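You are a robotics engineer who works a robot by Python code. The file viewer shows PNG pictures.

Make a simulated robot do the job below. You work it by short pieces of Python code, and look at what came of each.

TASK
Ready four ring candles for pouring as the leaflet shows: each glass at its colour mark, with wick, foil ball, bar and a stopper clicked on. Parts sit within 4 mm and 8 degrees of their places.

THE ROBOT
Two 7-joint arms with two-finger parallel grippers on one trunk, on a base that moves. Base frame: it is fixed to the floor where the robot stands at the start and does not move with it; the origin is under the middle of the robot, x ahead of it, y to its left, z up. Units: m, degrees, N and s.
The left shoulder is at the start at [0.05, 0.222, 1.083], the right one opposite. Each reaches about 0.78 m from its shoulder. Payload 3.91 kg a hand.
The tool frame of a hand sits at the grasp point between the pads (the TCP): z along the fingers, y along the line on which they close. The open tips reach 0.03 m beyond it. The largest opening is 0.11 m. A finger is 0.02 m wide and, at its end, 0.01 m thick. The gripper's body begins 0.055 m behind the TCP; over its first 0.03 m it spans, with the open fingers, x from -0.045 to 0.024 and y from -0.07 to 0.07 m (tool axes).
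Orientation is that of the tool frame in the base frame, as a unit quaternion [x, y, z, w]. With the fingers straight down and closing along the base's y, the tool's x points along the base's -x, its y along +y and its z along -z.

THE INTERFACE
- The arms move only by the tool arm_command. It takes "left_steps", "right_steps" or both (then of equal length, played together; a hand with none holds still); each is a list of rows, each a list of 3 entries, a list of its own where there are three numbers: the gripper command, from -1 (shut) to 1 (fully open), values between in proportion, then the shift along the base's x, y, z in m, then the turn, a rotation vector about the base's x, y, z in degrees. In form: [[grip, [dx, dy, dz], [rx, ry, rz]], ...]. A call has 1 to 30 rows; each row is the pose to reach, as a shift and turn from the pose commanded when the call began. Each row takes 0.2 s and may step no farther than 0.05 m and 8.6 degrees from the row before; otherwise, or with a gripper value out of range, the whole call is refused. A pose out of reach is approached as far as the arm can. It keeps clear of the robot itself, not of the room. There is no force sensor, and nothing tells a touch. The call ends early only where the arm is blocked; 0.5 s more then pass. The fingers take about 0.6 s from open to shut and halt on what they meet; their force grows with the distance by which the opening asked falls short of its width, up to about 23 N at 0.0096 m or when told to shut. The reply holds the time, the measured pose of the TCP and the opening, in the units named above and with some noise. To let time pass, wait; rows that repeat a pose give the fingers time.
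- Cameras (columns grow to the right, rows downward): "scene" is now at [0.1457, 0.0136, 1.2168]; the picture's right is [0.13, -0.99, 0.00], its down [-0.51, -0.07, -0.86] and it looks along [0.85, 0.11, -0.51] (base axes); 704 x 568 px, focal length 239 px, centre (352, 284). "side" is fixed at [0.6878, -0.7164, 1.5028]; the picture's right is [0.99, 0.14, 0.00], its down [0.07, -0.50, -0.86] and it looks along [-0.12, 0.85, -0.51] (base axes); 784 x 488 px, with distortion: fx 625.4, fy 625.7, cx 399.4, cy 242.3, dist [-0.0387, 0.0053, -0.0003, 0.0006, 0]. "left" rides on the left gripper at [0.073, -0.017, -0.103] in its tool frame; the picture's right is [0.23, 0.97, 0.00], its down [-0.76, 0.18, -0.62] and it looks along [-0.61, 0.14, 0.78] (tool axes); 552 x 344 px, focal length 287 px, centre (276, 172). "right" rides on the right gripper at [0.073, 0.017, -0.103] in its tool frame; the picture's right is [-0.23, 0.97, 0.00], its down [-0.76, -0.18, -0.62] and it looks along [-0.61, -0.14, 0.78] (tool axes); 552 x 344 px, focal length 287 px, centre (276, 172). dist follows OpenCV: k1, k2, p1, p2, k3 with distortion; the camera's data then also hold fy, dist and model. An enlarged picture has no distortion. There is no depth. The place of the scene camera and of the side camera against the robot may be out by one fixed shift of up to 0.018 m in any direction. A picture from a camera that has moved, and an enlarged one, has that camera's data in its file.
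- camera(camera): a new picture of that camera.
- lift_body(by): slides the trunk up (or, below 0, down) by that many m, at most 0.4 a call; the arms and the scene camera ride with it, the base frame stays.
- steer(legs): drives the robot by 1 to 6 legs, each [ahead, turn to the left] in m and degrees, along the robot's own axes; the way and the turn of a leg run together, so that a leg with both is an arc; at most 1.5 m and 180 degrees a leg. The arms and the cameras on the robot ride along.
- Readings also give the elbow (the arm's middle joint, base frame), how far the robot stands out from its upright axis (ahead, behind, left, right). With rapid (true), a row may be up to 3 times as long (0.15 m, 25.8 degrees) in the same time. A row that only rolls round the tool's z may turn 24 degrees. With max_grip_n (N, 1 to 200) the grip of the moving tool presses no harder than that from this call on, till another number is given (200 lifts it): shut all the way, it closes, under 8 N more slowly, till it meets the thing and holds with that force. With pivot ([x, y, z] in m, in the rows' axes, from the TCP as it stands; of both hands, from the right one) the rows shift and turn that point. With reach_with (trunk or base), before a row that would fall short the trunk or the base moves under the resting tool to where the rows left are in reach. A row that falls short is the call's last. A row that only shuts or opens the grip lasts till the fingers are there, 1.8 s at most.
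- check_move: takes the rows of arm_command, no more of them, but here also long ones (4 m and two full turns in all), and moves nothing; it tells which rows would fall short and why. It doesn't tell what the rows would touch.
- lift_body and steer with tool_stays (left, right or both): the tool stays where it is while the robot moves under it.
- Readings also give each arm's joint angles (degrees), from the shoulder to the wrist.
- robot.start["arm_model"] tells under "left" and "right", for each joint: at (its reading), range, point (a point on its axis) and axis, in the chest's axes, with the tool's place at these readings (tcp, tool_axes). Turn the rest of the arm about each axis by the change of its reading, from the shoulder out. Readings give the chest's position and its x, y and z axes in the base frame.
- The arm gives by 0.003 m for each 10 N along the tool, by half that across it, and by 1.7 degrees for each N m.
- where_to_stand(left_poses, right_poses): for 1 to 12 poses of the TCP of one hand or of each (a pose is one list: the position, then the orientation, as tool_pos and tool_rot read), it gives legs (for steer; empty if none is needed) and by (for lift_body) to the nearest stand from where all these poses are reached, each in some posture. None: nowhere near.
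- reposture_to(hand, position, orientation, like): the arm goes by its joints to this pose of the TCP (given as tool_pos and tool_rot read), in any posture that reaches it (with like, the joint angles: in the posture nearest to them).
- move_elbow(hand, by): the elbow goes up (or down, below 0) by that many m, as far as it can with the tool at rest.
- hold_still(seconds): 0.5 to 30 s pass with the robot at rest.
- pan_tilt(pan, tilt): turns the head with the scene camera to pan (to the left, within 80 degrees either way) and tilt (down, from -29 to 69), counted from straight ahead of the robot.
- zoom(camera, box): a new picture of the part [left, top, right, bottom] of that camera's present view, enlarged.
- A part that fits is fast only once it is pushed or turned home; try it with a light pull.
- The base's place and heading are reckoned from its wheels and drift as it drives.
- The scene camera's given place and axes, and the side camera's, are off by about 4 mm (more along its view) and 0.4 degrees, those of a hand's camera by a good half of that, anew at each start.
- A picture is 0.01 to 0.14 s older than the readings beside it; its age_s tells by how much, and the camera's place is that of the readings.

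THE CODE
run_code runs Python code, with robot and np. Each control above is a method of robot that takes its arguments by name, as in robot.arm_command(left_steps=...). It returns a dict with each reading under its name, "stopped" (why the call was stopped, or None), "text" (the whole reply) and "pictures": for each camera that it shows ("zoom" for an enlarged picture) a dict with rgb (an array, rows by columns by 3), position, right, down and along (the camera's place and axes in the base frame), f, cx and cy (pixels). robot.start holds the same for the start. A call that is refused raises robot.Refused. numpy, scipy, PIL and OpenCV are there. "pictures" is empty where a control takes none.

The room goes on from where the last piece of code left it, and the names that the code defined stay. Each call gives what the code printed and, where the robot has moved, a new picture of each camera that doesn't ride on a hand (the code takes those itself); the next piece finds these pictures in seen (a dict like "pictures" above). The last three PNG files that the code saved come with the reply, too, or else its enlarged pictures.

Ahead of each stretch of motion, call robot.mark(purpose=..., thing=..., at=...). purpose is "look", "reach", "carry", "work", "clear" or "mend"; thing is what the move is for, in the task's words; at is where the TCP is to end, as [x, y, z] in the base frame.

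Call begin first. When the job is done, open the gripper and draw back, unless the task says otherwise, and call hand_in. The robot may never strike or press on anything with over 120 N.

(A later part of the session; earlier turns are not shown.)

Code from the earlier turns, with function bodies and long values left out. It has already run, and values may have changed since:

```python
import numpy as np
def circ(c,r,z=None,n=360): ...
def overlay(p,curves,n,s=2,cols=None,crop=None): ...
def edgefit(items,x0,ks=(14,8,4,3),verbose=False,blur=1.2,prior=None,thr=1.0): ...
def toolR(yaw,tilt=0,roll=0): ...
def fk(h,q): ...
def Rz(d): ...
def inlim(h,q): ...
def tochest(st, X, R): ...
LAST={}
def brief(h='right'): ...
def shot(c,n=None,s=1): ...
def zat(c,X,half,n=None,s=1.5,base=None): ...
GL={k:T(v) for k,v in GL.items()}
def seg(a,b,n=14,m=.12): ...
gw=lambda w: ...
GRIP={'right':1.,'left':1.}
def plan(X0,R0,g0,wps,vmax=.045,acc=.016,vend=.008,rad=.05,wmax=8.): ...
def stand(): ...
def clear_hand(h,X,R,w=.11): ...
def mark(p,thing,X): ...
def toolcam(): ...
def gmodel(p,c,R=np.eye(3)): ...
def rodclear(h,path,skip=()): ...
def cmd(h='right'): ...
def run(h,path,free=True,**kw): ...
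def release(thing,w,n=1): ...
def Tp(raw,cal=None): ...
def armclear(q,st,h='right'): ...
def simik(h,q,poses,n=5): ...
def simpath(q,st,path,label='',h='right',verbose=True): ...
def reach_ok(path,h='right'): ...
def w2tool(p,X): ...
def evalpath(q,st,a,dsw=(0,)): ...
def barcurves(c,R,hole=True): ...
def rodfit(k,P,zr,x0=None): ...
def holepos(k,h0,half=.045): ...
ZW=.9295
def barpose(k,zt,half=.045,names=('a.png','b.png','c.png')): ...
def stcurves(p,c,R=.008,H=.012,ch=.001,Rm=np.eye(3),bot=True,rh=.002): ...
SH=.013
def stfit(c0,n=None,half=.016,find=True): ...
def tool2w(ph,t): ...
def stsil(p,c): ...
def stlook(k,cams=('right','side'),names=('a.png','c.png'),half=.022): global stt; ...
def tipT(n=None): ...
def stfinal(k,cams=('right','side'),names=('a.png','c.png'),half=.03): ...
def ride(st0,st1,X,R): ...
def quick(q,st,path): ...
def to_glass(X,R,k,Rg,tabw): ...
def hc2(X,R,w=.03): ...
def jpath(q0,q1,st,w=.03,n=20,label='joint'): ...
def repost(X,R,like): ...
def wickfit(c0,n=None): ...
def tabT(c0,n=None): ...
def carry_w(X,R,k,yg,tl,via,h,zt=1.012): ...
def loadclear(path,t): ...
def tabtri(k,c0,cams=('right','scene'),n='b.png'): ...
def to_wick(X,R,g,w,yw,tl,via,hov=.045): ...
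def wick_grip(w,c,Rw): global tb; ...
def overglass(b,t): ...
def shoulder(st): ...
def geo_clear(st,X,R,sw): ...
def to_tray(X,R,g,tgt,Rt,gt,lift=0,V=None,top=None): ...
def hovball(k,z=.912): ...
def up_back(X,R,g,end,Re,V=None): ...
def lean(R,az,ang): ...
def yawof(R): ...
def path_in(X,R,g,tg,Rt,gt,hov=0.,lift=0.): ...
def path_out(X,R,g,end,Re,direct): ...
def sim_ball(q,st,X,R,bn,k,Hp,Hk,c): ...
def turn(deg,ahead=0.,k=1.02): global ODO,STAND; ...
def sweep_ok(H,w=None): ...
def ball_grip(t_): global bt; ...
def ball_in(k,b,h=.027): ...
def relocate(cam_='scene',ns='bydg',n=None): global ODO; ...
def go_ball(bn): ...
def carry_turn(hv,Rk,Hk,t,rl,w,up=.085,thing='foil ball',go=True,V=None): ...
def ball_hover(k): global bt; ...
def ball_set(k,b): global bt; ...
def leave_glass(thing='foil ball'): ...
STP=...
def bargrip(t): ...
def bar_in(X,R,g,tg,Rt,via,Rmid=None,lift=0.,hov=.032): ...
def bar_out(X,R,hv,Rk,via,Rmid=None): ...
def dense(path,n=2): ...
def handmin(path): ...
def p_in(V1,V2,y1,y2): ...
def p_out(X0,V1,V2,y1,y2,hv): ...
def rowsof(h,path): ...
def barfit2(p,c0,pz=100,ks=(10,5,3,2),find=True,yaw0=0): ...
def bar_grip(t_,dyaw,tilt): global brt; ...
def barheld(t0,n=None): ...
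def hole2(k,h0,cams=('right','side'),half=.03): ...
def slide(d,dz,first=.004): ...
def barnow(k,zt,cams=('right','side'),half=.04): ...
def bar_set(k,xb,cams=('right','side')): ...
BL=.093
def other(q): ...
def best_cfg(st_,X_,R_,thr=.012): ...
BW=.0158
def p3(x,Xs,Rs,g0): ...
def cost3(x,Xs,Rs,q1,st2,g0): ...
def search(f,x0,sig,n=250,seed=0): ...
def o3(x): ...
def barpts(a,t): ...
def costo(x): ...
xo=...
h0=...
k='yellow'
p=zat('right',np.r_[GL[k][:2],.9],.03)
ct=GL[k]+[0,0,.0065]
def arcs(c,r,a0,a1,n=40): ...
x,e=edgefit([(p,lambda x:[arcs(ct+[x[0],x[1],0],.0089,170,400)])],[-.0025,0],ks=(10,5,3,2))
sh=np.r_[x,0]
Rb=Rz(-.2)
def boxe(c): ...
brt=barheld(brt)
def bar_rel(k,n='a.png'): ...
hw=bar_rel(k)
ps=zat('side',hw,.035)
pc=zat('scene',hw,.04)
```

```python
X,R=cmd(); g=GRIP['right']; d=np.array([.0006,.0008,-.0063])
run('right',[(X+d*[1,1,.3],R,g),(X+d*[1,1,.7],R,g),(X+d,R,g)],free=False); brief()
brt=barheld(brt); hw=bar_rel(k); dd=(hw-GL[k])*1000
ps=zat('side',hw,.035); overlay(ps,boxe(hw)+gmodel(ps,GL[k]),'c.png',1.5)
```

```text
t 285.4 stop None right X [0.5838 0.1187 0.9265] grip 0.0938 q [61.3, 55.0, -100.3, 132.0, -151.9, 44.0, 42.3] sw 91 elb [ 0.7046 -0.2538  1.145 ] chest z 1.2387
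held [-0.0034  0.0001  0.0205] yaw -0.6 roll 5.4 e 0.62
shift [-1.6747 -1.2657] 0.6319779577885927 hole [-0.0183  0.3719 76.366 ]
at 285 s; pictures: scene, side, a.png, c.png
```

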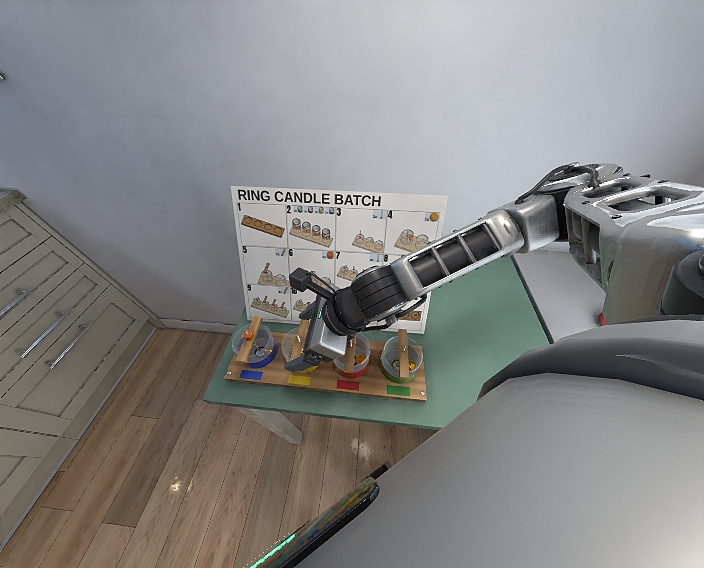

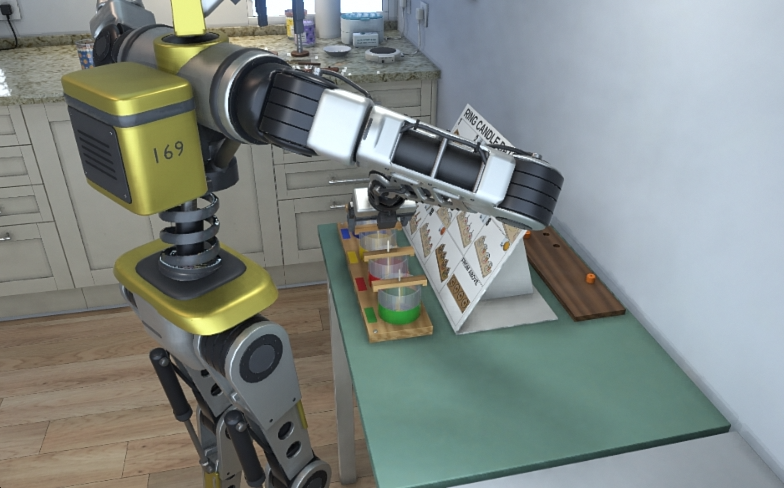

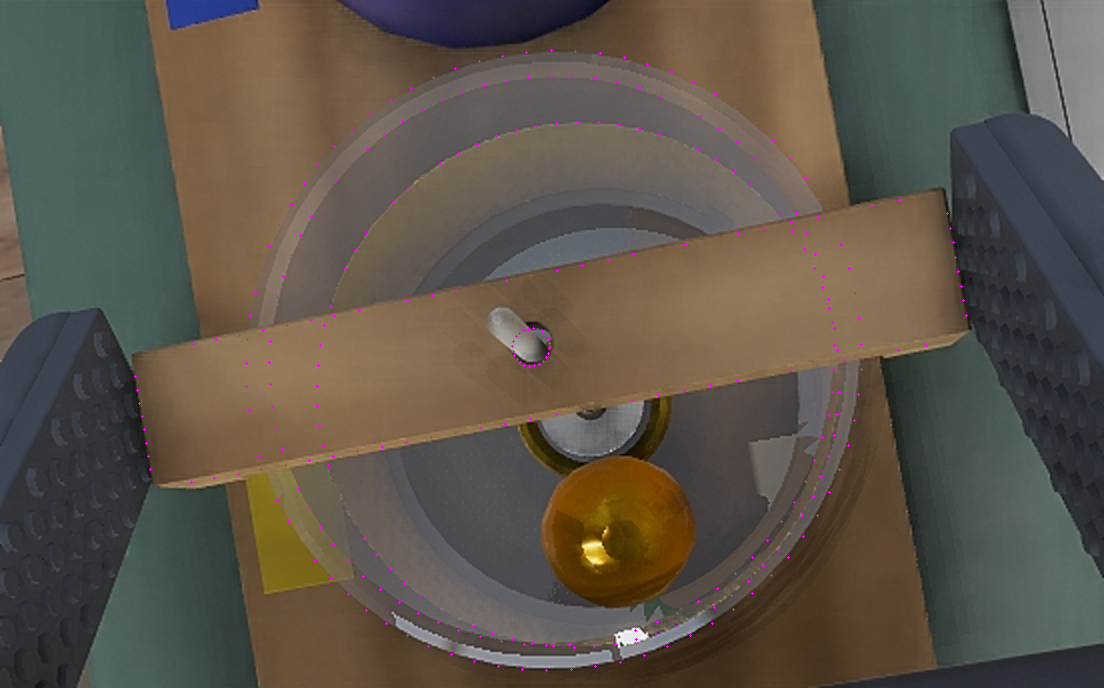

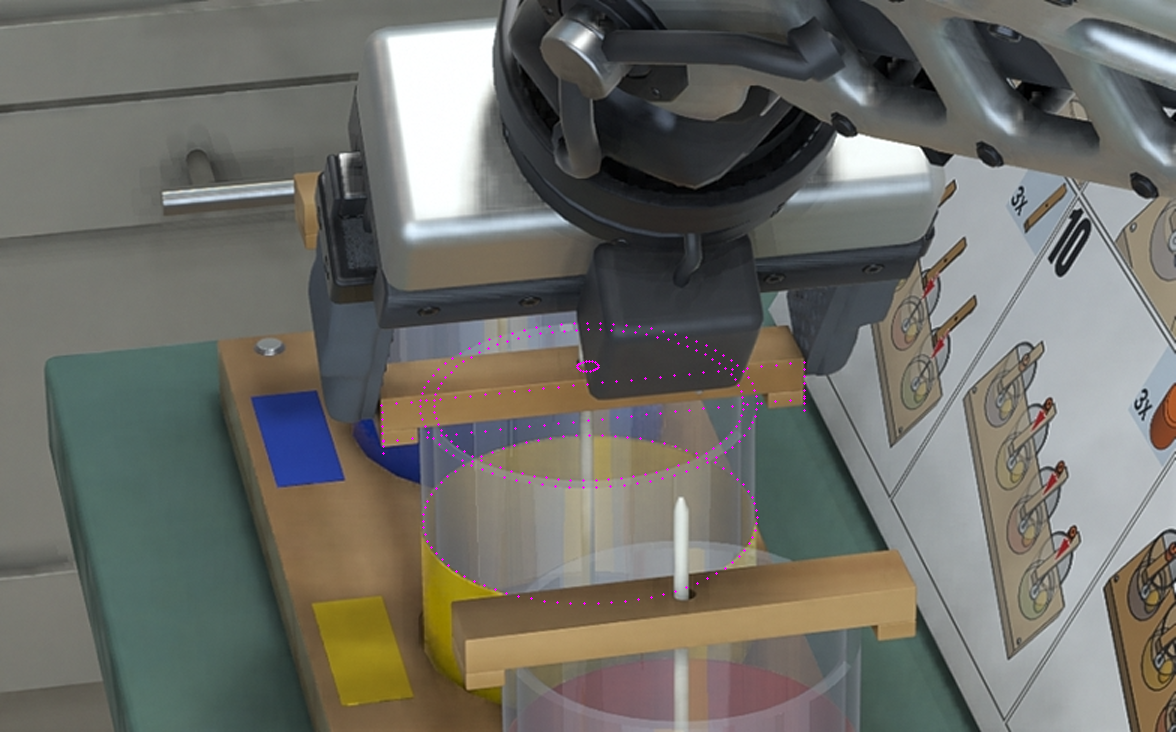

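```python
release('bar',.106,2); brief()
p=zat('right',np.r_[GL[k][:2],.9],.04); c0=GL[k]+[0,0,.0763]
x,e=edgefit([(p,lambda x:gmodel(p,GL[k]+[x[0],x[1],0]))],[-.002,-.001],ks=(8,5,3,2)); sh=np.r_[x,0]
overlay(p,gmodel(p,GL[k]+sh)+barcurves(c0+sh,Rz(0)),'a.png',2)
st=stand()
for nm,yaws in(('stx',(-12,0,10)),('st2',(-90,-60,-30,0)),('st3',(-90,-60,-30,0))):
    for H in ((48,52,56,60) if nm=='stx' else (64,70,76,82,88,94)):
        s=(st[0],st[1],H,st[3]); X_=np.r_[STP[nm][:2],.863]
        print(nm,H,best_cfg(s,X_,toolR(yaws[0])))
    print([ (y,np.round(clear_hand('right',X_,toolR(y),.032),3)) for y in yaws])
```

```text
t 286.2 stop None right X [0.5838 0.1187 0.9264] grip 0.1065 q [61.2, 55.0, -100.3, 131.9, -151.9, 44.0, 42.3] sw 91 elb [ 0.7046 -0.2538  1.145 ] chest z 1.2387
stx 48 F1  12@40 40-45 [  91.   55. -144.]
stx 52 F1  12@50 45-50 [  87.   65. -132.]
stx 56 F1  12@50 45-50 [  89.   72. -133.]
stx 60 F1  12@55 50-55 [  81.   80. -121.]
[(-12, array([0.084, 0.004])), (0, array([0.078, 0.005])), (10, array([0.076, 0.005]))]
st2 64 F1   8@45 - [  96.   60. -144.]
st2 70 F1  10@50 - [  98.   72. -142.]
st2 76 F1   8@55 - [ 101.   85. -142.] | F2  17@25 5-45 [-59. 113.  -6.]
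st2 82 F1  15@40 40-40 [163.  82. 144.] | F2  18@20 0-45 [-44. 109. -25.]
st2 88 F1  18@15 0-20 [154.  73. 131.] | F2  18@15 0-40 [-26. 107. -49.]
st2 94 F1  17@5 0-5 [164.  73. 112.] | F2  17@10 0-35 [ -5. 106. -75.]
[(-90, array([0.049, 0.038])), (-60, array([0.049, 0.035])), (-30, array([0.049, 0.051])), (0, array([0.035, 0.058]))]
st3 64 F1   3@45 - [  91.   52. -139.]
st3 70 F1   8@45 - [  95.   62. -143.]
st3 76 F1   9@50 - [  96.   74. -141.]
st3 82 F1   7@55 - [  95.   86. -136.] | F2  16@25 5-45 [-58. 111.  -7.]
st3 88 F1  15@35 35-35 [161.  81. 142.] | F2  17@25 0-40 [-36. 104. -30.]
st3 94 F1  16@15 0-15 [160.  76. 125.] | F2  16@20 0-35 [ -9. 103. -62.]
[(-90, array([0.049, 0.038])), (-60, array([0.049, 0.035])), (-30, array([0.049, 0.051])), (0, array([0.035, 0.058]))]
at 286 s; pictures: scene, side, a.png
```

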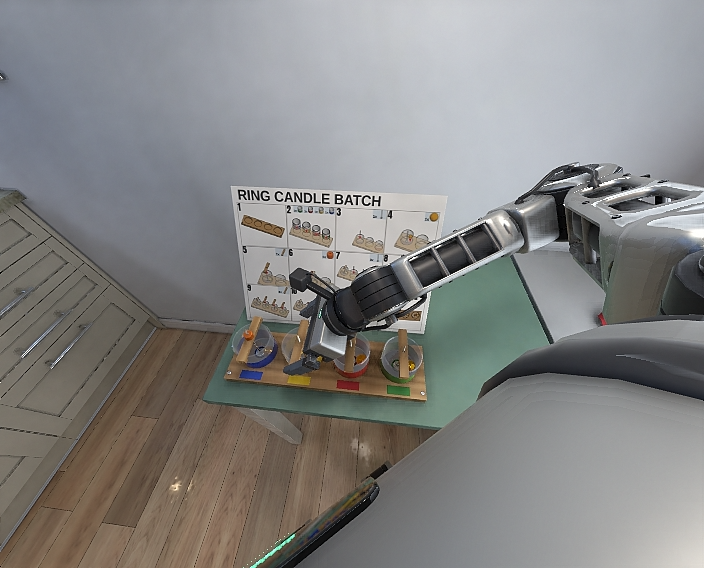

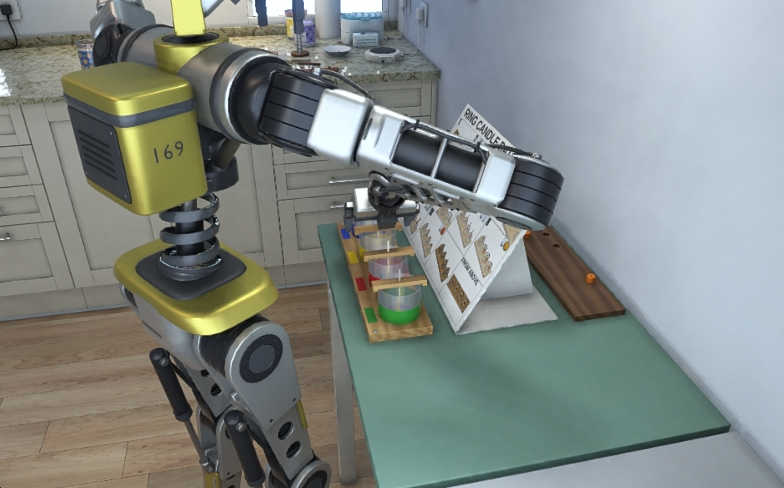

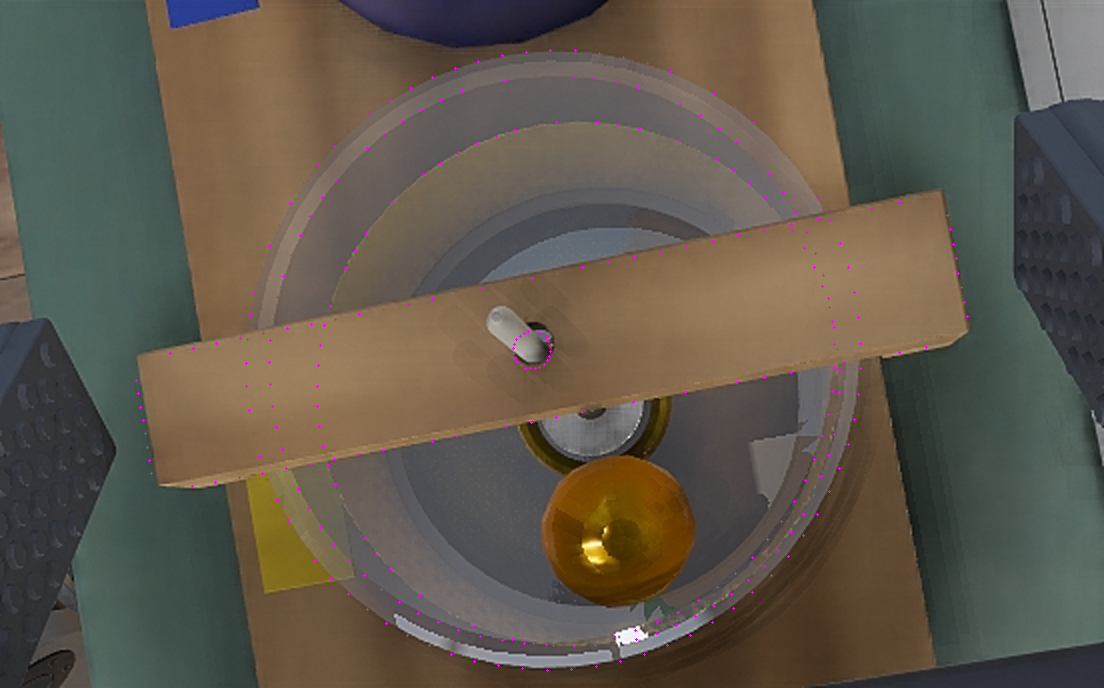

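```python
def stgrip(t):
    a=np.radians(abs(t)); up=.010; hz=np.interp(abs(t),[0,15,30,40],[.01,.006,.002,.001])
    return np.array([np.sign(t or 1)*(.01-up*np.sin(a)-hz*np.cos(a)),0,.0258-up*np.cos(a)+hz*np.sin(a)])
print([np.round(stgrip(t),4) for t in(0,-10,-20,-30,-40)])
st=stand()
def bestsw(s,X_,R_,sws=range(20,100,5)):
    c=[geo_clear(s,X_,R_,w)[0] for w in sws]; i=int(np.argmax(c)); return c[i],list(sws)[i]
print('stx')
for H in (36,42,48):
    s=(st[0],st[1],H,st[3]); rows=[]
    for tl in (10,20,30,40):
        for az in (30,40,50,60,70):
            R_=toolR(az-180,-tl); X_=STP['stx']-R_@stgrip(-tl); hc=clear_hand('right',X_,R_,.032); c,w=bestsw(s,X_,R_); rows.append((min(c,*hc),tl,az,c,w,hc))
    for r in sorted(rows,key=lambda r:-r[0])[:4]: print(H,np.round(r[:5],3),np.round(r[5],3))
for nm in('st2','st3'):
  print(nm)
  for H in (55,62,70,78):
    s=(st[0],st[1],H,st[3]); rows=[]
    for tl in (0,6,12,18,25):
        for az in ((90,) if tl==0 else (60,90,120,150,180,210,240,270)):
            R_=toolR(az-180,-tl); X_=np.r_[STP[nm][:2],.847]-R_@stgrip(-tl); hc=clear_hand('right',X_,R_,.032); c,w=bestsw(s,X_,R_,range(45,70,5)); rows.append((min(c,*hc),tl,az,c,w,hc))
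    for r in sorted(rows,key=lambda r:-r[0])[:4]: print(H,np.round(r[:5],3),np.round(r[5],3))
```

```text
[array([0.    , 0.    , 0.0158]), array([-0.001 ,  0.    ,  0.0172]), array([-0.0022,  0.    ,  0.018 ]), array([-0.0033,  0.    ,  0.0181]), array([-0.0028,  0.    ,  0.0188])]
stx
36 [ 0.016 40.    50.     0.016 95.   ] [0.04  0.018]
36 [ 0.008 40.    60.     0.029 90.   ] [0.059 0.008]
36 [ 0.001 30.    50.     0.001 95.   ] [0.045 0.007]
36 [ 0.   30.   60.    0.01 95.  ] [0.058 0.   ]
42 [ 0.017 40.    50.     0.017 90.   ] [0.04  0.018]
42 [ 0.008 40.    60.     0.03  90.   ] [0.059 0.008]
42 [ 0.002 30.    50.     0.002 95.   ] [0.045 0.007]
42 [ 0.    30.    60.     0.012 95.   ] [0.058 0.   ]
48 [ 0.016 40.    50.     0.016 90.   ] [0.04  0.018]
48 [ 0.008 40.    60.     0.029 90.   ] [0.059 0.008]
48 [ 0.002 30.    50.     0.002 95.   ] [0.045 0.007]
48 [ 0.    30.    60.     0.012 90.   ] [0.058 0.   ]
st2
55 [  0.006  12.    120.      0.006  45.   ] [0.069 0.022]
55 [  0.006  18.    120.      0.006  45.   ] [0.08  0.016]
55 [  0.004   6.    150.      0.004  45.   ] [0.059 0.04 ]
55 [  0.004  12.    150.      0.004  45.   ] [0.066 0.022]
62 [  0.015  12.    150.      0.015  45.   ] [0.066 0.022]
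62 [  0.014  12.    120.      0.014  45.   ] [0.069 0.022]
62 [  0.014  18.    120.      0.014  45.   ] [0.08  0.016]
62 [  0.013   6.    150.      0.013  45.   ] [0.059 0.04 ]
70 [  0.021  12.    150.      0.021  45.   ] [0.066 0.022]
70 [  0.018   6.    180.      0.018  45.   ] [0.042 0.037]
70 [  0.018  12.    120.      0.018  45.   ] [0.069 0.022]
70 [  0.018   6.    150.      0.018  45.   ] [0.059 0.04 ]
78 [  0.022  12.    150.      0.024  45.   ] [0.066 0.022]
78 [  0.022  12.    210.      0.022  45.   ] [0.048 0.022]
78 [  0.021   6.    180.      0.021  45.   ] [0.042 0.037]
78 [  0.02   6.   150.     0.02  45.  ] [0.059 0.04 ]
st3
55 [ -0.003  18.    120.     -0.003  45.   ] [0.081 0.016]
55 [ -0.004  12.    120.     -0.004  45.   ] [0.07  0.022]
55 [-0.004 12.    90.    -0.004 45.   ] [0.05  0.038]
55 [-0.004 18.    90.    -0.004 45.   ] [0.051 0.038]
62 [  0.008  18.    120.      0.008  45.   ] [0.081 0.016]
62 [  0.008  12.    120.      0.008  45.   ] [0.07  0.022]
62 [  0.005   6.    120.      0.005  45.   ] [0.059 0.028]
62 [  0.005  25.    120.      0.005  45.   ] [0.094 0.009]
70 [  0.016  12.    150.      0.016  45.   ] [0.067 0.022]
70 [  0.016  12.    120.      0.016  45.   ] [0.07  0.022]
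70 [  0.016  18.    120.      0.016  45.   ] [0.081 0.016]
70 [  0.014   6.    150.      0.014  45.   ] [0.06 0.04]
78 [  0.021  12.    150.      0.021  45.   ] [0.067 0.022]
78 [  0.019  12.    120.      0.019  45.   ] [0.07  0.022]
78 [  0.018   6.    180.      0.018  45.   ] [0.043 0.037]
78 [  0.018   6.    150.      0.018  45.   ] [0.06 0.04]
at 286 s; pictures: none, as the robot has not moved
```

```python
rows=[]
for tl in (38,40,42,45):
    for az in (48,51,54,57):
        R_=toolR(az-180,-tl); X_=STP['stx']-R_@stgrip(-tl); hc=clear_hand('right',X_,R_,.032)
        c=[min(geo_clear(st,X_+[0,0,dz],R_,w)[0] for w in(75,85,95)) for dz in(0,.03,.06,.1)]; rows.append((min(*c[:2],*hc),tl,az,*c,*hc))
for r in sorted(rows,key=lambda r:-r[0])[:8]: print(np.round(r,3))
pw=zat('side',np.array([1.0,-.2,.83]),.2); overlay(pw,[seg(np.array([1.02,-.45,.8245]),np.array([1.02,.3,.8245]),60,0)],'a.png',1.5)
```

```text
[ 0.019 45.    51.     0.024  0.019  0.013  0.011  0.042  0.022]
[ 0.018 45.    54.     0.029  0.025  0.018  0.018  0.049  0.018]
[ 0.016 42.    54.     0.024  0.019  0.015  0.019  0.048  0.016]
[ 0.015 45.    57.     0.034  0.029  0.024  0.025  0.056  0.015]
[ 0.014 42.    51.     0.02   0.014  0.009  0.013  0.042  0.019]
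[ 0.014 40.    54.     0.02   0.016  0.012  0.019  0.047  0.014]
[ 0.013 45.    48.     0.019  0.013  0.007  0.005  0.036  0.025]
[ 0.012 42.    57.     0.028  0.024  0.02   0.024  0.054  0.012]
at 286 s; pictures: a.png
```

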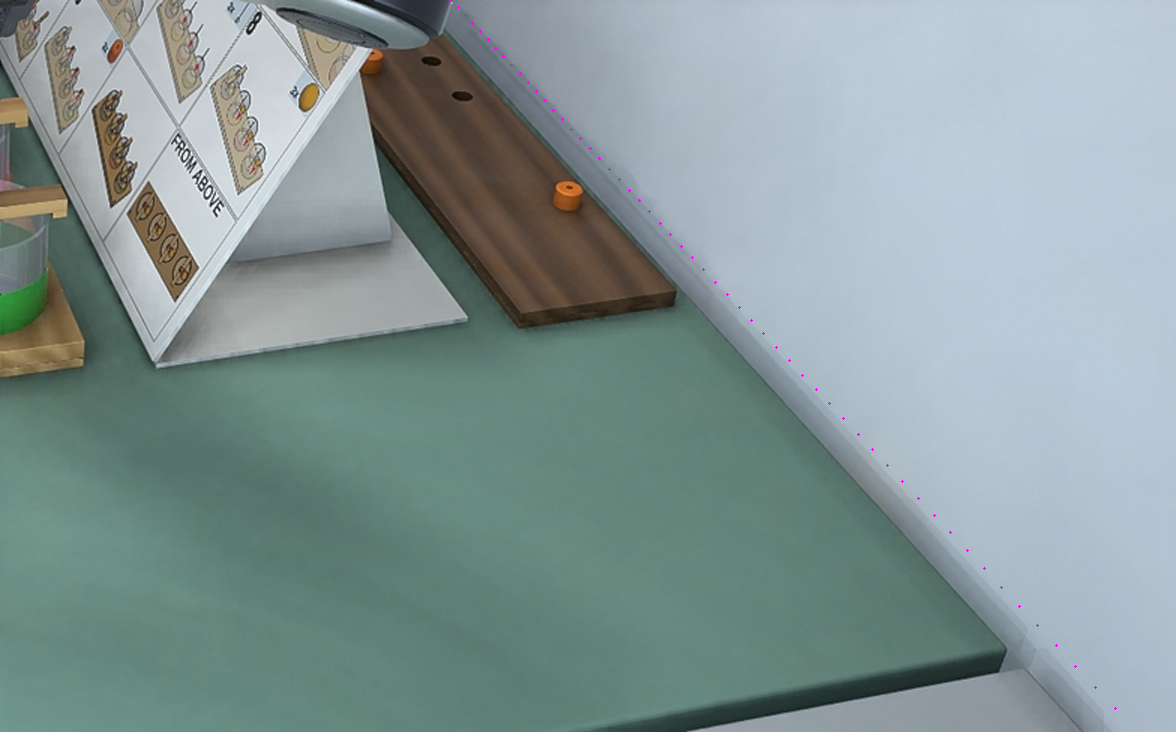

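```python
TL=-43; Rx=toolR(54-180,TL); Xx=STP['stx']-Rx@stgrip(TL); hvx=Xx+[0,-.004,.03]; print(Xx,stgrip(TL))
st=stand(); q=np.array(LAST['right_joint angles']); X,R=cmd(); g=GRIP['right']
def px(x):
    return plan(X,R,g,[(X+[0,0,.04],R,None,.02),(X+[x[14],x[15],.09],toolR(-90,x[16]*200),g,.04),(x[0:3],lean(toolR(x[3]*200,x[4]*200),0,x[5]*200),None,.1),(x[6:9],lean(toolR(x[9]*200,x[10]*200),0,x[11]*200),gw(.032),.08),(hvx+[x[12],x[13],.05],toolR(x[17]*200,x[18]*200),None,.04),(hvx,Rx,None)],vend=.006)
def costx(x):
    try: a=px(x)
    except Exception: return 9,None
    qe,ac,hc,lim,err=quick(q,st,a); hm=handmin(a); rc=min(rodclear('right',a[2:8]).values()); wl=min(clear_hand('right',X_,R_,(g_+1)*.055)[1] for X_,R_,g_ in a[:-3])
    c=len(a)*.01+10*max(0,.024-ac)+10*max(0,.035-hm[0])+10*max(0,.016-hm[1])+5*max(0,.022-wl)+.03*max(0,6-lim)+50*err+10*max(0,.02-rc)+(qe[1]>90)
    return c,(len(a),ac,hm,wl,lim,err,rc,qe)
xx,b=search(costx,np.r_[xo[:6],.93,-.10,1.15,-.52,-.27,0,-.005,-.02,.04,0,-.13,-.6,-.23],.018,n=350); print(np.round(xx,3),b)
a=px(xx)
for X_,R_,g_ in a: print(np.round(X_,3),round(yawof(R_)),np.round(R_[:,2],2),round((g_+1)*.055,3),np.round(clear_hand('right',X_,R_,(g_+1)*.055),3))
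q2=simpath(q,st,a,'in')[0]; print(np.round(evalpath(q,st,a,(-6,-3,0,3,6)),3)); print(reach_ok(a))
simpath(q2,st,plan(hvx,Rx,gw(.032),[(Xx,Rx,None)]),'down')
```

```text
[ 0.9579 -0.0481  0.8627] [-0.0024  0.      0.0192]
[ 0.735  0.118  1.175 -0.476 -0.09  -0.073  0.924 -0.111  1.148 -0.51  -0.311 -0.058 -0.005 -0.075 -0.019  0.027 -0.145 -0.653 -0.229] (np.float64(0.22703168965890863), (22, np.float64(0.02332017907356833), array([0.035 , 0.0164]), np.float64(0.025396008457356012), np.float64(6.673706347238351), np.float64(2.411926857657359e-08), np.float64(0.065), array([ 65.6377,  67.5376, -97.3612,  73.7913, -65.5695,  17.886 , -32.3908])))
[0.584 0.118 0.942] -90 [ 0.    0.64 -0.77] 0.106 [0.054 0.366]
[0.581 0.123 0.974] -90 [ 0.    0.62 -0.79] 0.106 [0.073 0.37 ]
[0.573 0.139 1.01 ] -90 [ 0.    0.5  -0.87] 0.106 [0.097 0.377]
[0.598 0.139 1.046] -92 [-0.04  0.45 -0.89] 0.1 [0.095 0.347]
[0.631 0.134 1.076] -94 [-0.08  0.42 -0.91] 0.094 [0.085 0.309]
[0.663 0.129 1.107] -96 [-0.12  0.38 -0.92] 0.087 [0.076 0.271]
[0.697 0.12  1.135] -98 [-0.17  0.34 -0.92] 0.08 [0.064 0.232]
[0.732 0.102 1.155] -100 [-0.21  0.31 -0.93] 0.074 [0.048 0.192]
[0.766 0.075 1.166] -102 [-0.17  0.42 -0.89] 0.067 [0.038 0.161]
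[0.797 0.043 1.166] -105 [-0.13  0.53 -0.84] 0.06 [0.041 0.135]
[0.825 0.008 1.162] -108 [-0.08  0.62 -0.78] 0.054 [0.053 0.112]
[ 0.853 -0.026  1.158] -111 [-0.03  0.71 -0.7 ] 0.047 [0.048 0.089]
[ 0.882 -0.06   1.154] -115 [ 0.02  0.79 -0.61] 0.04 [0.055 0.065]
[ 0.909 -0.092  1.137] -120 [ 0.07  0.85 -0.52] 0.034 [0.068 0.041]
[ 0.928 -0.112  1.102] -122 [ 0.16  0.83 -0.54] 0.032 [0.047 0.028]
[ 0.936 -0.118  1.059] -124 [ 0.26  0.76 -0.59] 0.032 [0.035 0.026]
[ 0.943 -0.121  1.015] -127 [ 0.35  0.69 -0.64] 0.032 [0.039 0.026]
[ 0.949 -0.124  0.971] -129 [ 0.43  0.6  -0.68] 0.032 [0.039 0.028]
[ 0.954 -0.107  0.932] -130 [ 0.45  0.55 -0.7 ] 0.032 [0.049 0.025]
[ 0.956 -0.08   0.912] -128 [ 0.43  0.55 -0.72] 0.032 [0.038 0.021]
[ 0.957 -0.062  0.899] -127 [ 0.41  0.55 -0.73] 0.032 [0.035 0.018]
[ 0.958 -0.052  0.893] -126 [ 0.4   0.55 -0.73] 0.032 [0.035 0.016]
in         n22 arm 0.023(r21) 0.080 hand 0.035 0.016 lim 7(J4 r1) sing 2 err 0.000 sw 70..100 end 70 [ 65.  68. -97.  74. -66.  18. -32.]
[[ 0.022  2.151  6.675  0.    64.693 73.943 66.763]
 [ 0.023  2.131  6.674  0.    67.445 69.951 67.229]
 [ 0.023  2.14   6.674  0.    70.385 65.504 67.544]
 [ 0.024  2.181  6.673  0.    73.487 60.7   67.664]
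 [ 0.024  2.26   6.672  0.    76.762 55.624 67.549]]
True
down       n2 arm 0.024(r0) 0.095 hand 0.042 0.016 lim 52(J3 r0) sing 24 err 0.000 sw 70..70 end 70 [ 59.  64. -93.  69. -61.  16. -39.]
at 286 s; pictures: scene, side
```

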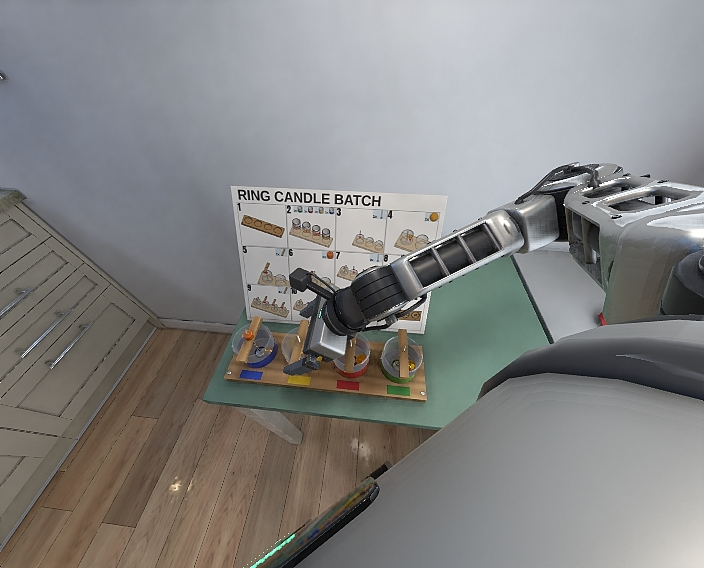

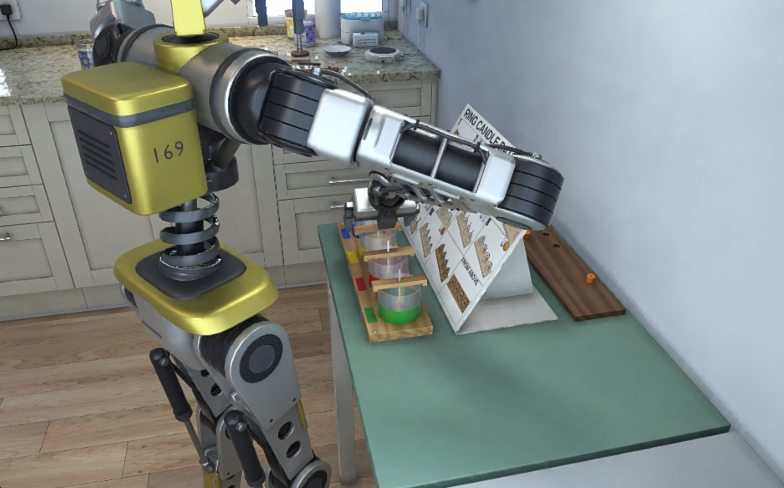

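```python
def quick2(q,st,path):
    ps=[tochest(st,X,R) for X,R,g in path]; qs=simik('right',q,ps,n=2)
    err=max(np.linalg.norm(fk('right',q_)[0]-p_[0]) for q_,p_ in zip(qs,ps))
    return qs[-1],min(min(armclear(q_,st)[:2]) for q_ in qs),min(inlim('right',q_) for q_ in qs),err,min(90-q_[1] for q_ in qs)
def costx(x):
    try: a=px(x)
    except Exception: return 9,None
    qe,ac,lim,err,sg=quick2(q,st,a); hm=handmin(a); rc=min(rodclear('right',a[2:8]).values()); wl=min(clear_hand('right',X_,R_,(g_+1)*.055)[1] for X_,R_,g_ in a[:-3])
    c=len(a)*.01+10*max(0,.023-ac)+10*max(0,.033-hm[0])+10*max(0,.016-hm[1])+5*max(0,.021-wl)+.03*max(0,6-lim)+50*err+10*max(0,.02-rc)+.02*max(0,8-sg)
    return c,(len(a),ac,hm,wl,lim,err,rc,sg,qe)
xx,b=search(costx,xx,.018,n=500,seed=3); print(np.round(xx,3),b)
a=px(xx)
for X_,R_,g_ in a: print(np.round(X_,3),round(yawof(R_)),np.round(R_[:,2],2),round((g_+1)*.055,3),np.round(clear_hand('right',X_,R_,(g_+1)*.055),3))
q2=simpath(q,st,a,'in')[0]; print(np.round(evalpath(q,st,a,(-6,-3,0,3,6)),3)); print(reach_ok(a))
```

```text
[ 0.675  0.093  1.164 -0.397 -0.092 -0.106  0.914 -0.085  1.169 -0.442 -0.254 -0.066 -0.005 -0.057  0.025  0.026 -0.167 -0.628 -0.212] (np.float64(0.2188121833436063), (21, np.float64(0.02323000117109407), array([0.0332, 0.0164]), np.float64(0.019237793781290202), np.float64(7.631276195820249), np.float64(2.3045001146442718e-08), np.float64(0.062), np.float64(8.06151725408931), array([ 66.3117,  67.5019, -98.339 ,  73.791 , -64.8691,  17.6424, -32.7599])))
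[0.584 0.118 0.942] -90 [ 0.    0.64 -0.77] 0.106 [0.054 0.366]
[0.589 0.123 0.974] -90 [ 0.    0.63 -0.78] 0.106 [0.066 0.361]
[0.607 0.137 1.012] -90 [ 0.    0.56 -0.83] 0.106 [0.068 0.343]
[0.626 0.131 1.052] -90 [-0.1   0.5  -0.86] 0.099 [0.075 0.313]
[0.643 0.118 1.091] -89 [-0.21  0.44 -0.87] 0.092 [0.084 0.284]
[0.665 0.101 1.126] -88 [-0.32  0.37 -0.87] 0.084 [0.081 0.244]
[0.695 0.079 1.15 ] -88 [-0.39  0.33 -0.86] 0.077 [0.077 0.201]
[0.729 0.053 1.163] -90 [-0.36  0.42 -0.83] 0.069 [0.059 0.172]
[0.765 0.026 1.166] -93 [-0.33  0.5  -0.8 ] 0.061 [0.04  0.143]
[ 0.801 -0.     1.167] -96 [-0.29  0.58 -0.76] 0.054 [0.04  0.114]
[ 0.836 -0.027  1.168] -98 [-0.25  0.66 -0.71] 0.046 [0.06  0.085]
[ 0.872 -0.054  1.165] -101 [-0.21  0.72 -0.66] 0.039 [0.06  0.053]
[ 0.904 -0.077  1.146] -105 [-0.15  0.77 -0.61] 0.032 [0.065 0.026]
[ 0.923 -0.09   1.11 ] -109 [-0.03  0.76 -0.65] 0.032 [0.059 0.019]
[ 0.931 -0.095  1.067] -113 [ 0.09  0.73 -0.68] 0.032 [0.033 0.019]
[ 0.939 -0.1    1.025] -118 [ 0.2   0.68 -0.71] 0.032 [0.036 0.019]
[ 0.946 -0.105  0.982] -122 [ 0.31  0.61 -0.73] 0.032 [0.036 0.02 ]
[ 0.952 -0.098  0.941] -126 [ 0.39  0.55 -0.74] 0.032 [0.045 0.021]
[ 0.956 -0.078  0.915] -126 [ 0.4   0.55 -0.73] 0.032 [0.037 0.018]
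[ 0.957 -0.061  0.9  ] -126 [ 0.4   0.55 -0.73] 0.032 [0.035 0.017]
[ 0.958 -0.052  0.893] -126 [ 0.4   0.55 -0.73] 0.032 [0.035 0.016]
in         n21 arm 0.023(r20) 0.044 hand 0.033 0.016 lim 8(J4 r1) sing 8 err 0.000 sw 71..99 end 71 [ 65.  68. -97.  74. -66.  18. -32.]
[[ 0.022  8.201  7.632  0.    64.561 74.128 66.736]
 [ 0.023  8.079  7.632  0.    67.325 70.129 67.212]
 [ 0.023  8.066  7.631  0.    70.256 65.703 67.534]
 [ 0.024  8.161  7.631  0.    73.317 60.963 67.663]
 [ 0.024  8.374  7.63   0.    76.511 56.01  67.566]]
True
at 286 s; pictures: scene, side
```

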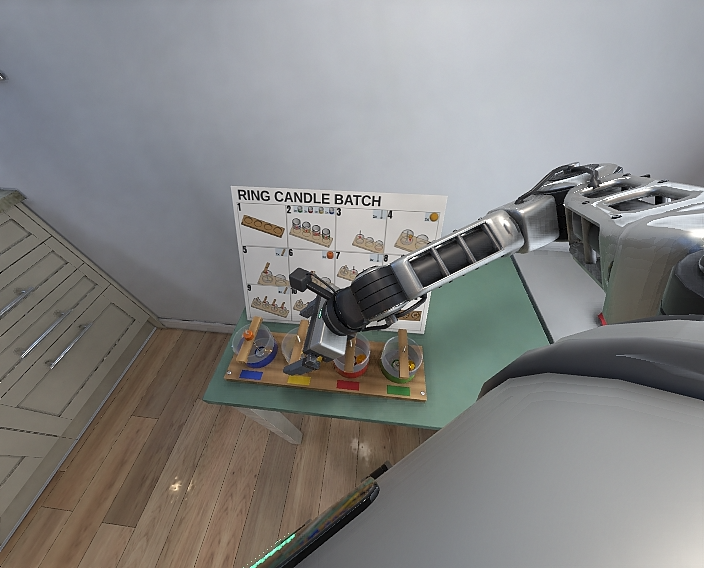

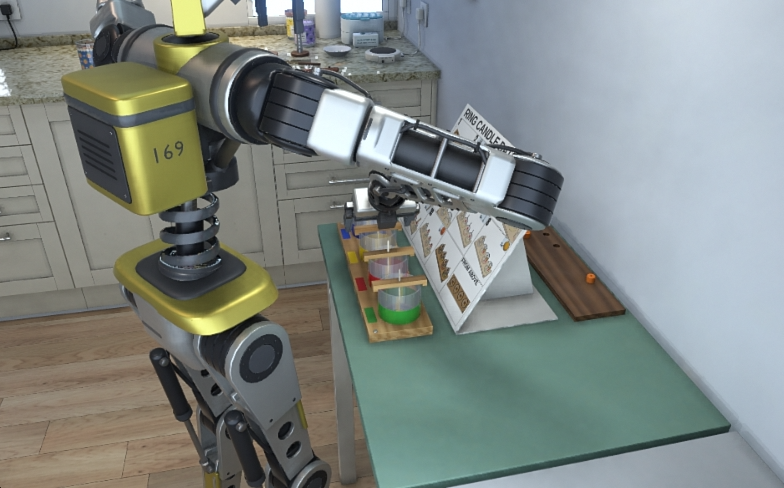

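```python
mark('reach','stopper',Xx)
if reach_ok(a) and run('right',a):
    brief(); print(armclear(LAST['right_joint angles'],stand()))
    xs_,ts_,e_=stfit(STP['stx'],'a.png'); print(xs_,ts_,e_)
    shot('right','b.png',2); zat('side',np.array([.9,-.08,.94]),.14,'c.png')
```

```text
t 291.3 stop None right X [ 0.957  -0.0538  0.8917] grip 0.0322 q [64.2, 67.2, -96.1, 73.0, -65.4, 18.3, -33.2] sw 70 elb [ 0.6876 -0.3075  1.1851] chest z 1.2431
(np.float64(0.02400856423673671), np.float64(0.09407691271249834), array([ 0.6884, -0.3087,  1.1825]))
[ 0.9634 -0.0389  0.8439] [-0.0216 -0.0025  0.0428] 0.2481541163802468
at 291 s; pictures: scene, side, a.png, b.png, c.png
```

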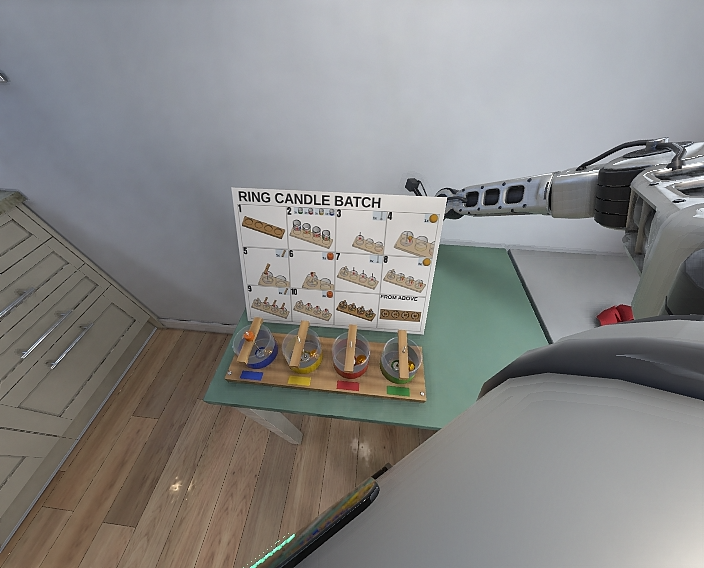

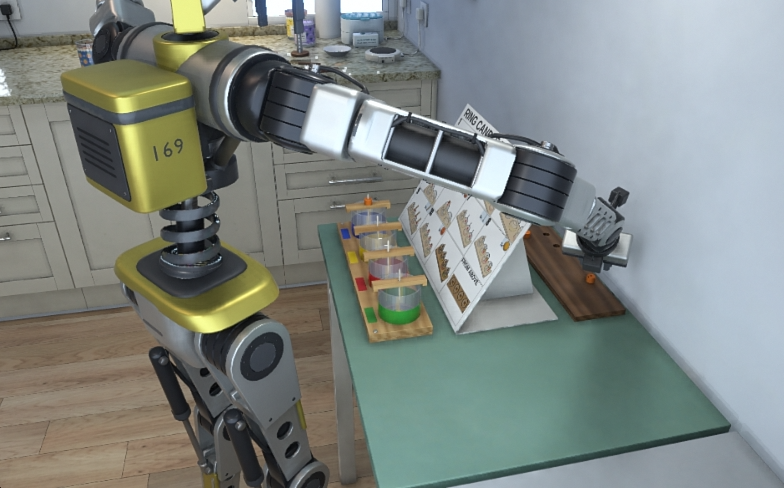

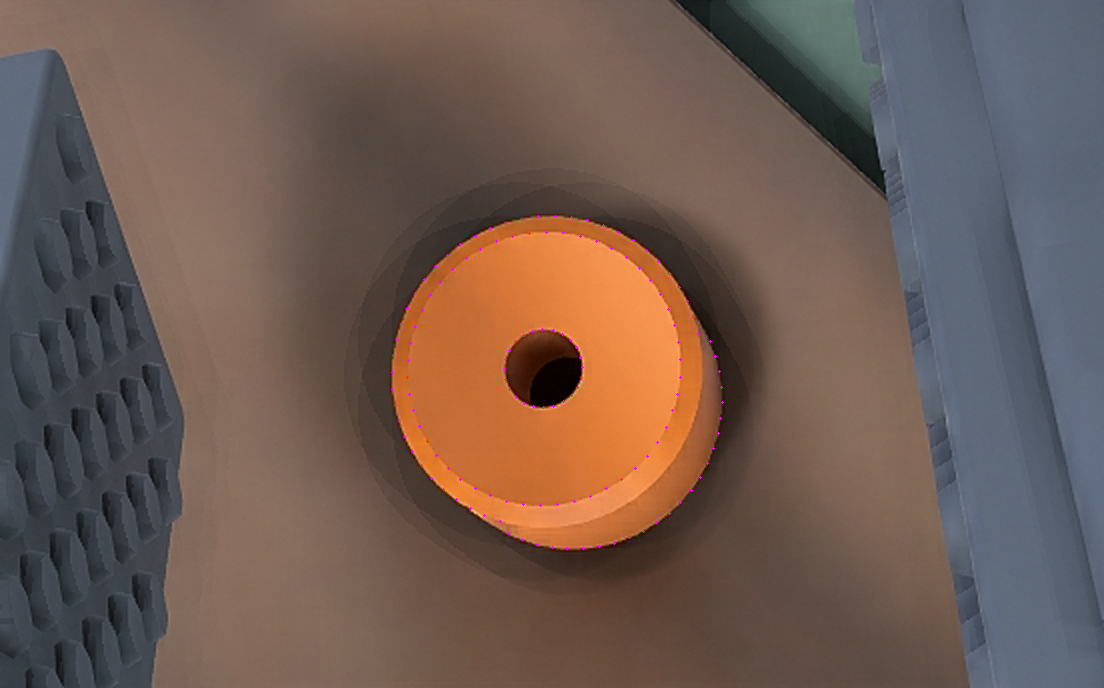

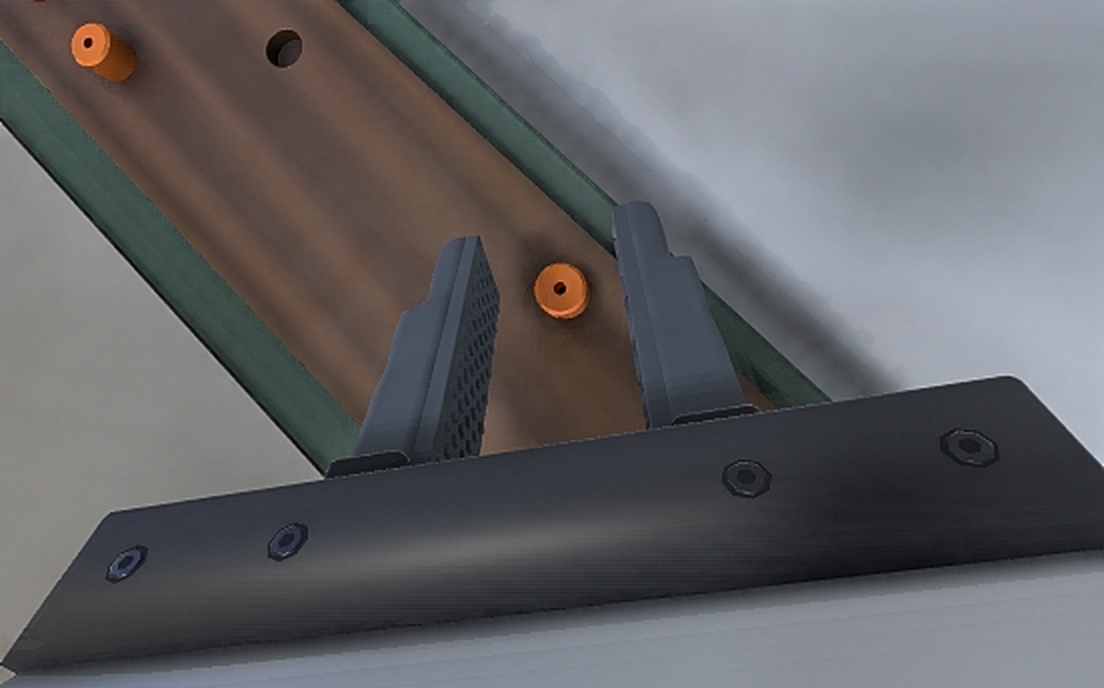

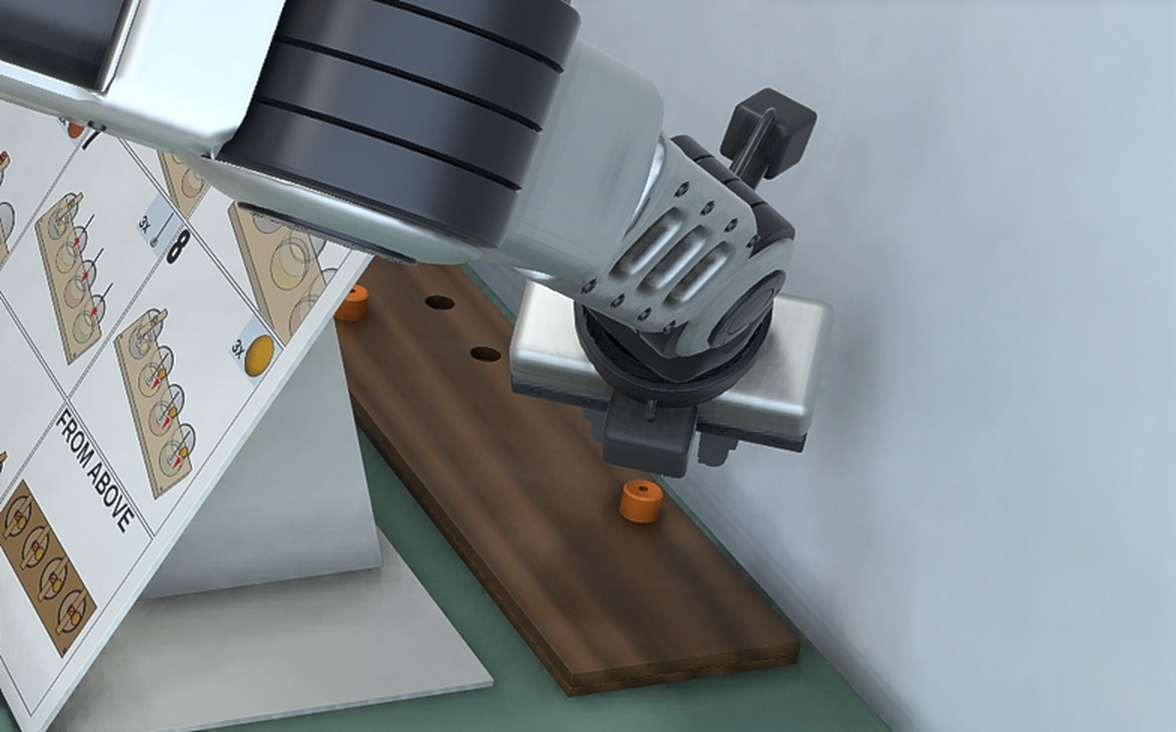

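```python
p=zat('right',STP['stx'],.02,'a.png',2); qq=Tp(p['raw'])
im=p['rgb']; print(im.shape)
w=LAST['right_grip_width']
def fingerc(w,x0=-.01,x1=.01,z=.0258):
    o=[]
    for s in(-1,1):
        o+= [seg(np.array([x0,s*w/2,z]),np.array([x1,s*w/2,z]),20,0),seg(np.array([x0,s*w/2,z]),np.array([x0,s*w/2,z-.03]),20,0),seg(np.array([x1,s*w/2,z]),np.array([x1,s*w/2,z-.03]),20,0)]
    return o
q_=dict(qq); q_['rgb']=p['rgb']; overlay(q_,fingerc(w),'a.png',2)
# side-camera ray through the stopper's hole, against the hand camera's ray
ps=zat('side',xs_,.02); x2,e2=edgefit([(ps,lambda x:stsil(ps,x)),(p,lambda x:stcurves(p,x,.008,SH)[:1])],xs_+[0,0,.002],ks=(10,5,3,2)); print(x2,e2,w2tool(p,x2)); overlay(ps,stsil(ps,x2),'c.png',1.5)
```

```text
(344, 552, 3)
[ 0.9633 -0.0398  0.8484] 0.5234102518265076 [-0.0191 -0.0021  0.039 ]
at 291 s; pictures: a.png, c.png
```

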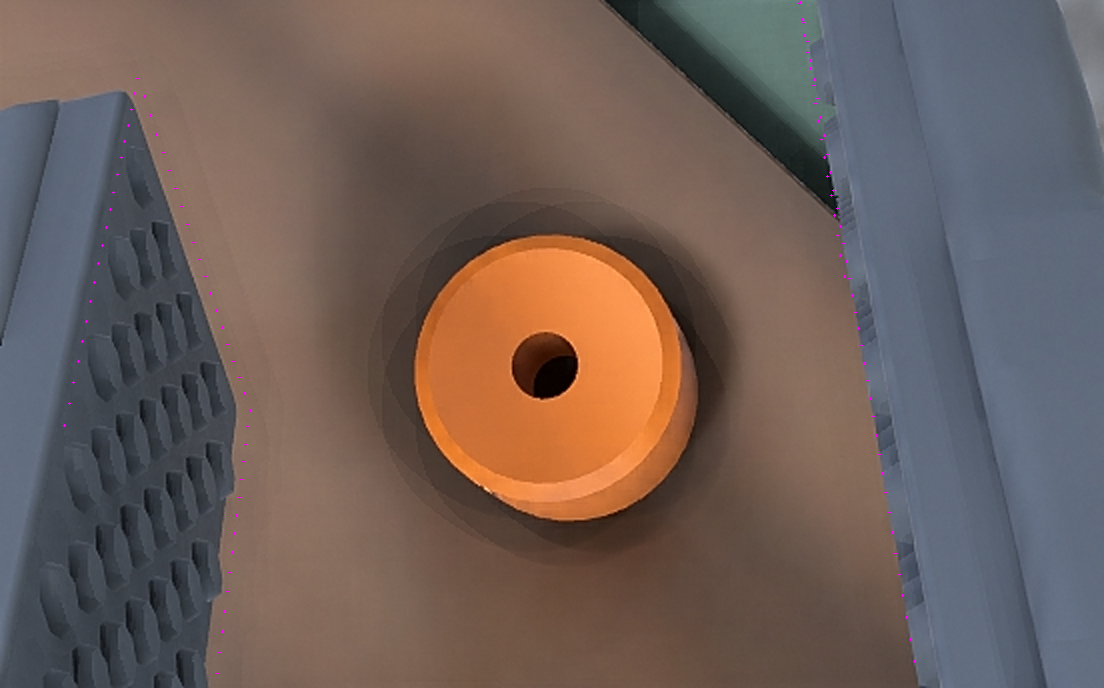

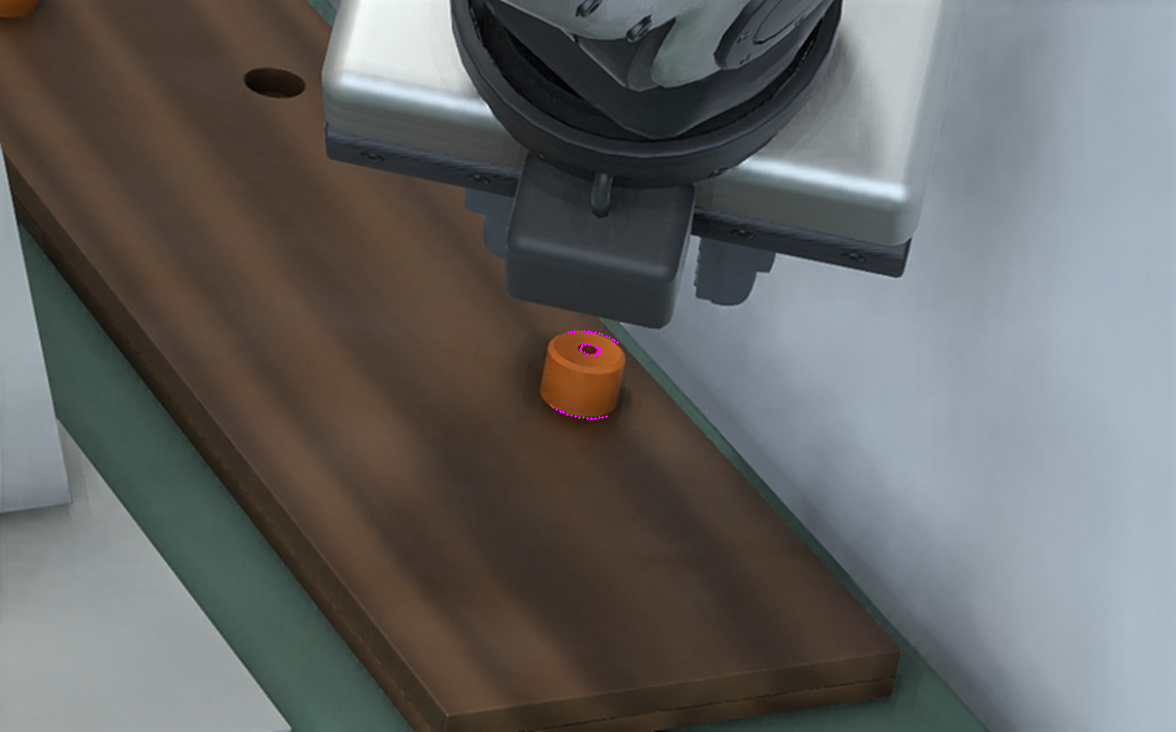

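```python
sg_=np.array([-.0026,0,.0196])
def st_down(t_,sg):
    X,R=cmd(); X2=X+R@(t_-sg); g=GRIP['right']
    b=plan(X,R,g,[(np.r_[X2[:2],X[2]*.55+X2[2]*.45],R,None,.006),(X2,R,None)],vmax=.02,acc=.008,vend=.004)
    qq,cl,lim=simpath(LAST['right_joint angles'],stand(),b,'down')
    if not(cl>.0105 and reach_ok(b) and run('right',b)): return None
    brief(); Xm,Rm=toolcam(); x,t,e=stfit(Xm+Rm@sg,'a.png',find=False); print('stopper in tool',t*1000,e,'err(world)',Rm@(t-sg)*1000); return t
t2=st_down(ts_,sg_)
zat('side',np.array([.95,-.05,.87]),.05,'c.png')
```

```text
down       n4 arm 0.023(r0) 0.096 hand 0.037 0.017 lim 51(J3 r0) sing 23 err 0.000 sw 70..71 end 71 [ 58.  64. -92.  69. -60.  16. -40.]
t 292.5 stop None right X [ 0.9575 -0.0495  0.8633] grip 0.0322 q [58.6, 63.7, -92.7, 68.5, -61.1, 16.6, -39.1] sw 71 elb [ 0.6918 -0.2966  1.1645] chest z 1.2431
stopper in tool [-4.396   0.8605 19.7234] 0.24850665504150116 err(world) [-0.0325 -1.507  -1.3073]
at 293 s; pictures: scene, side, a.png, c.png
```

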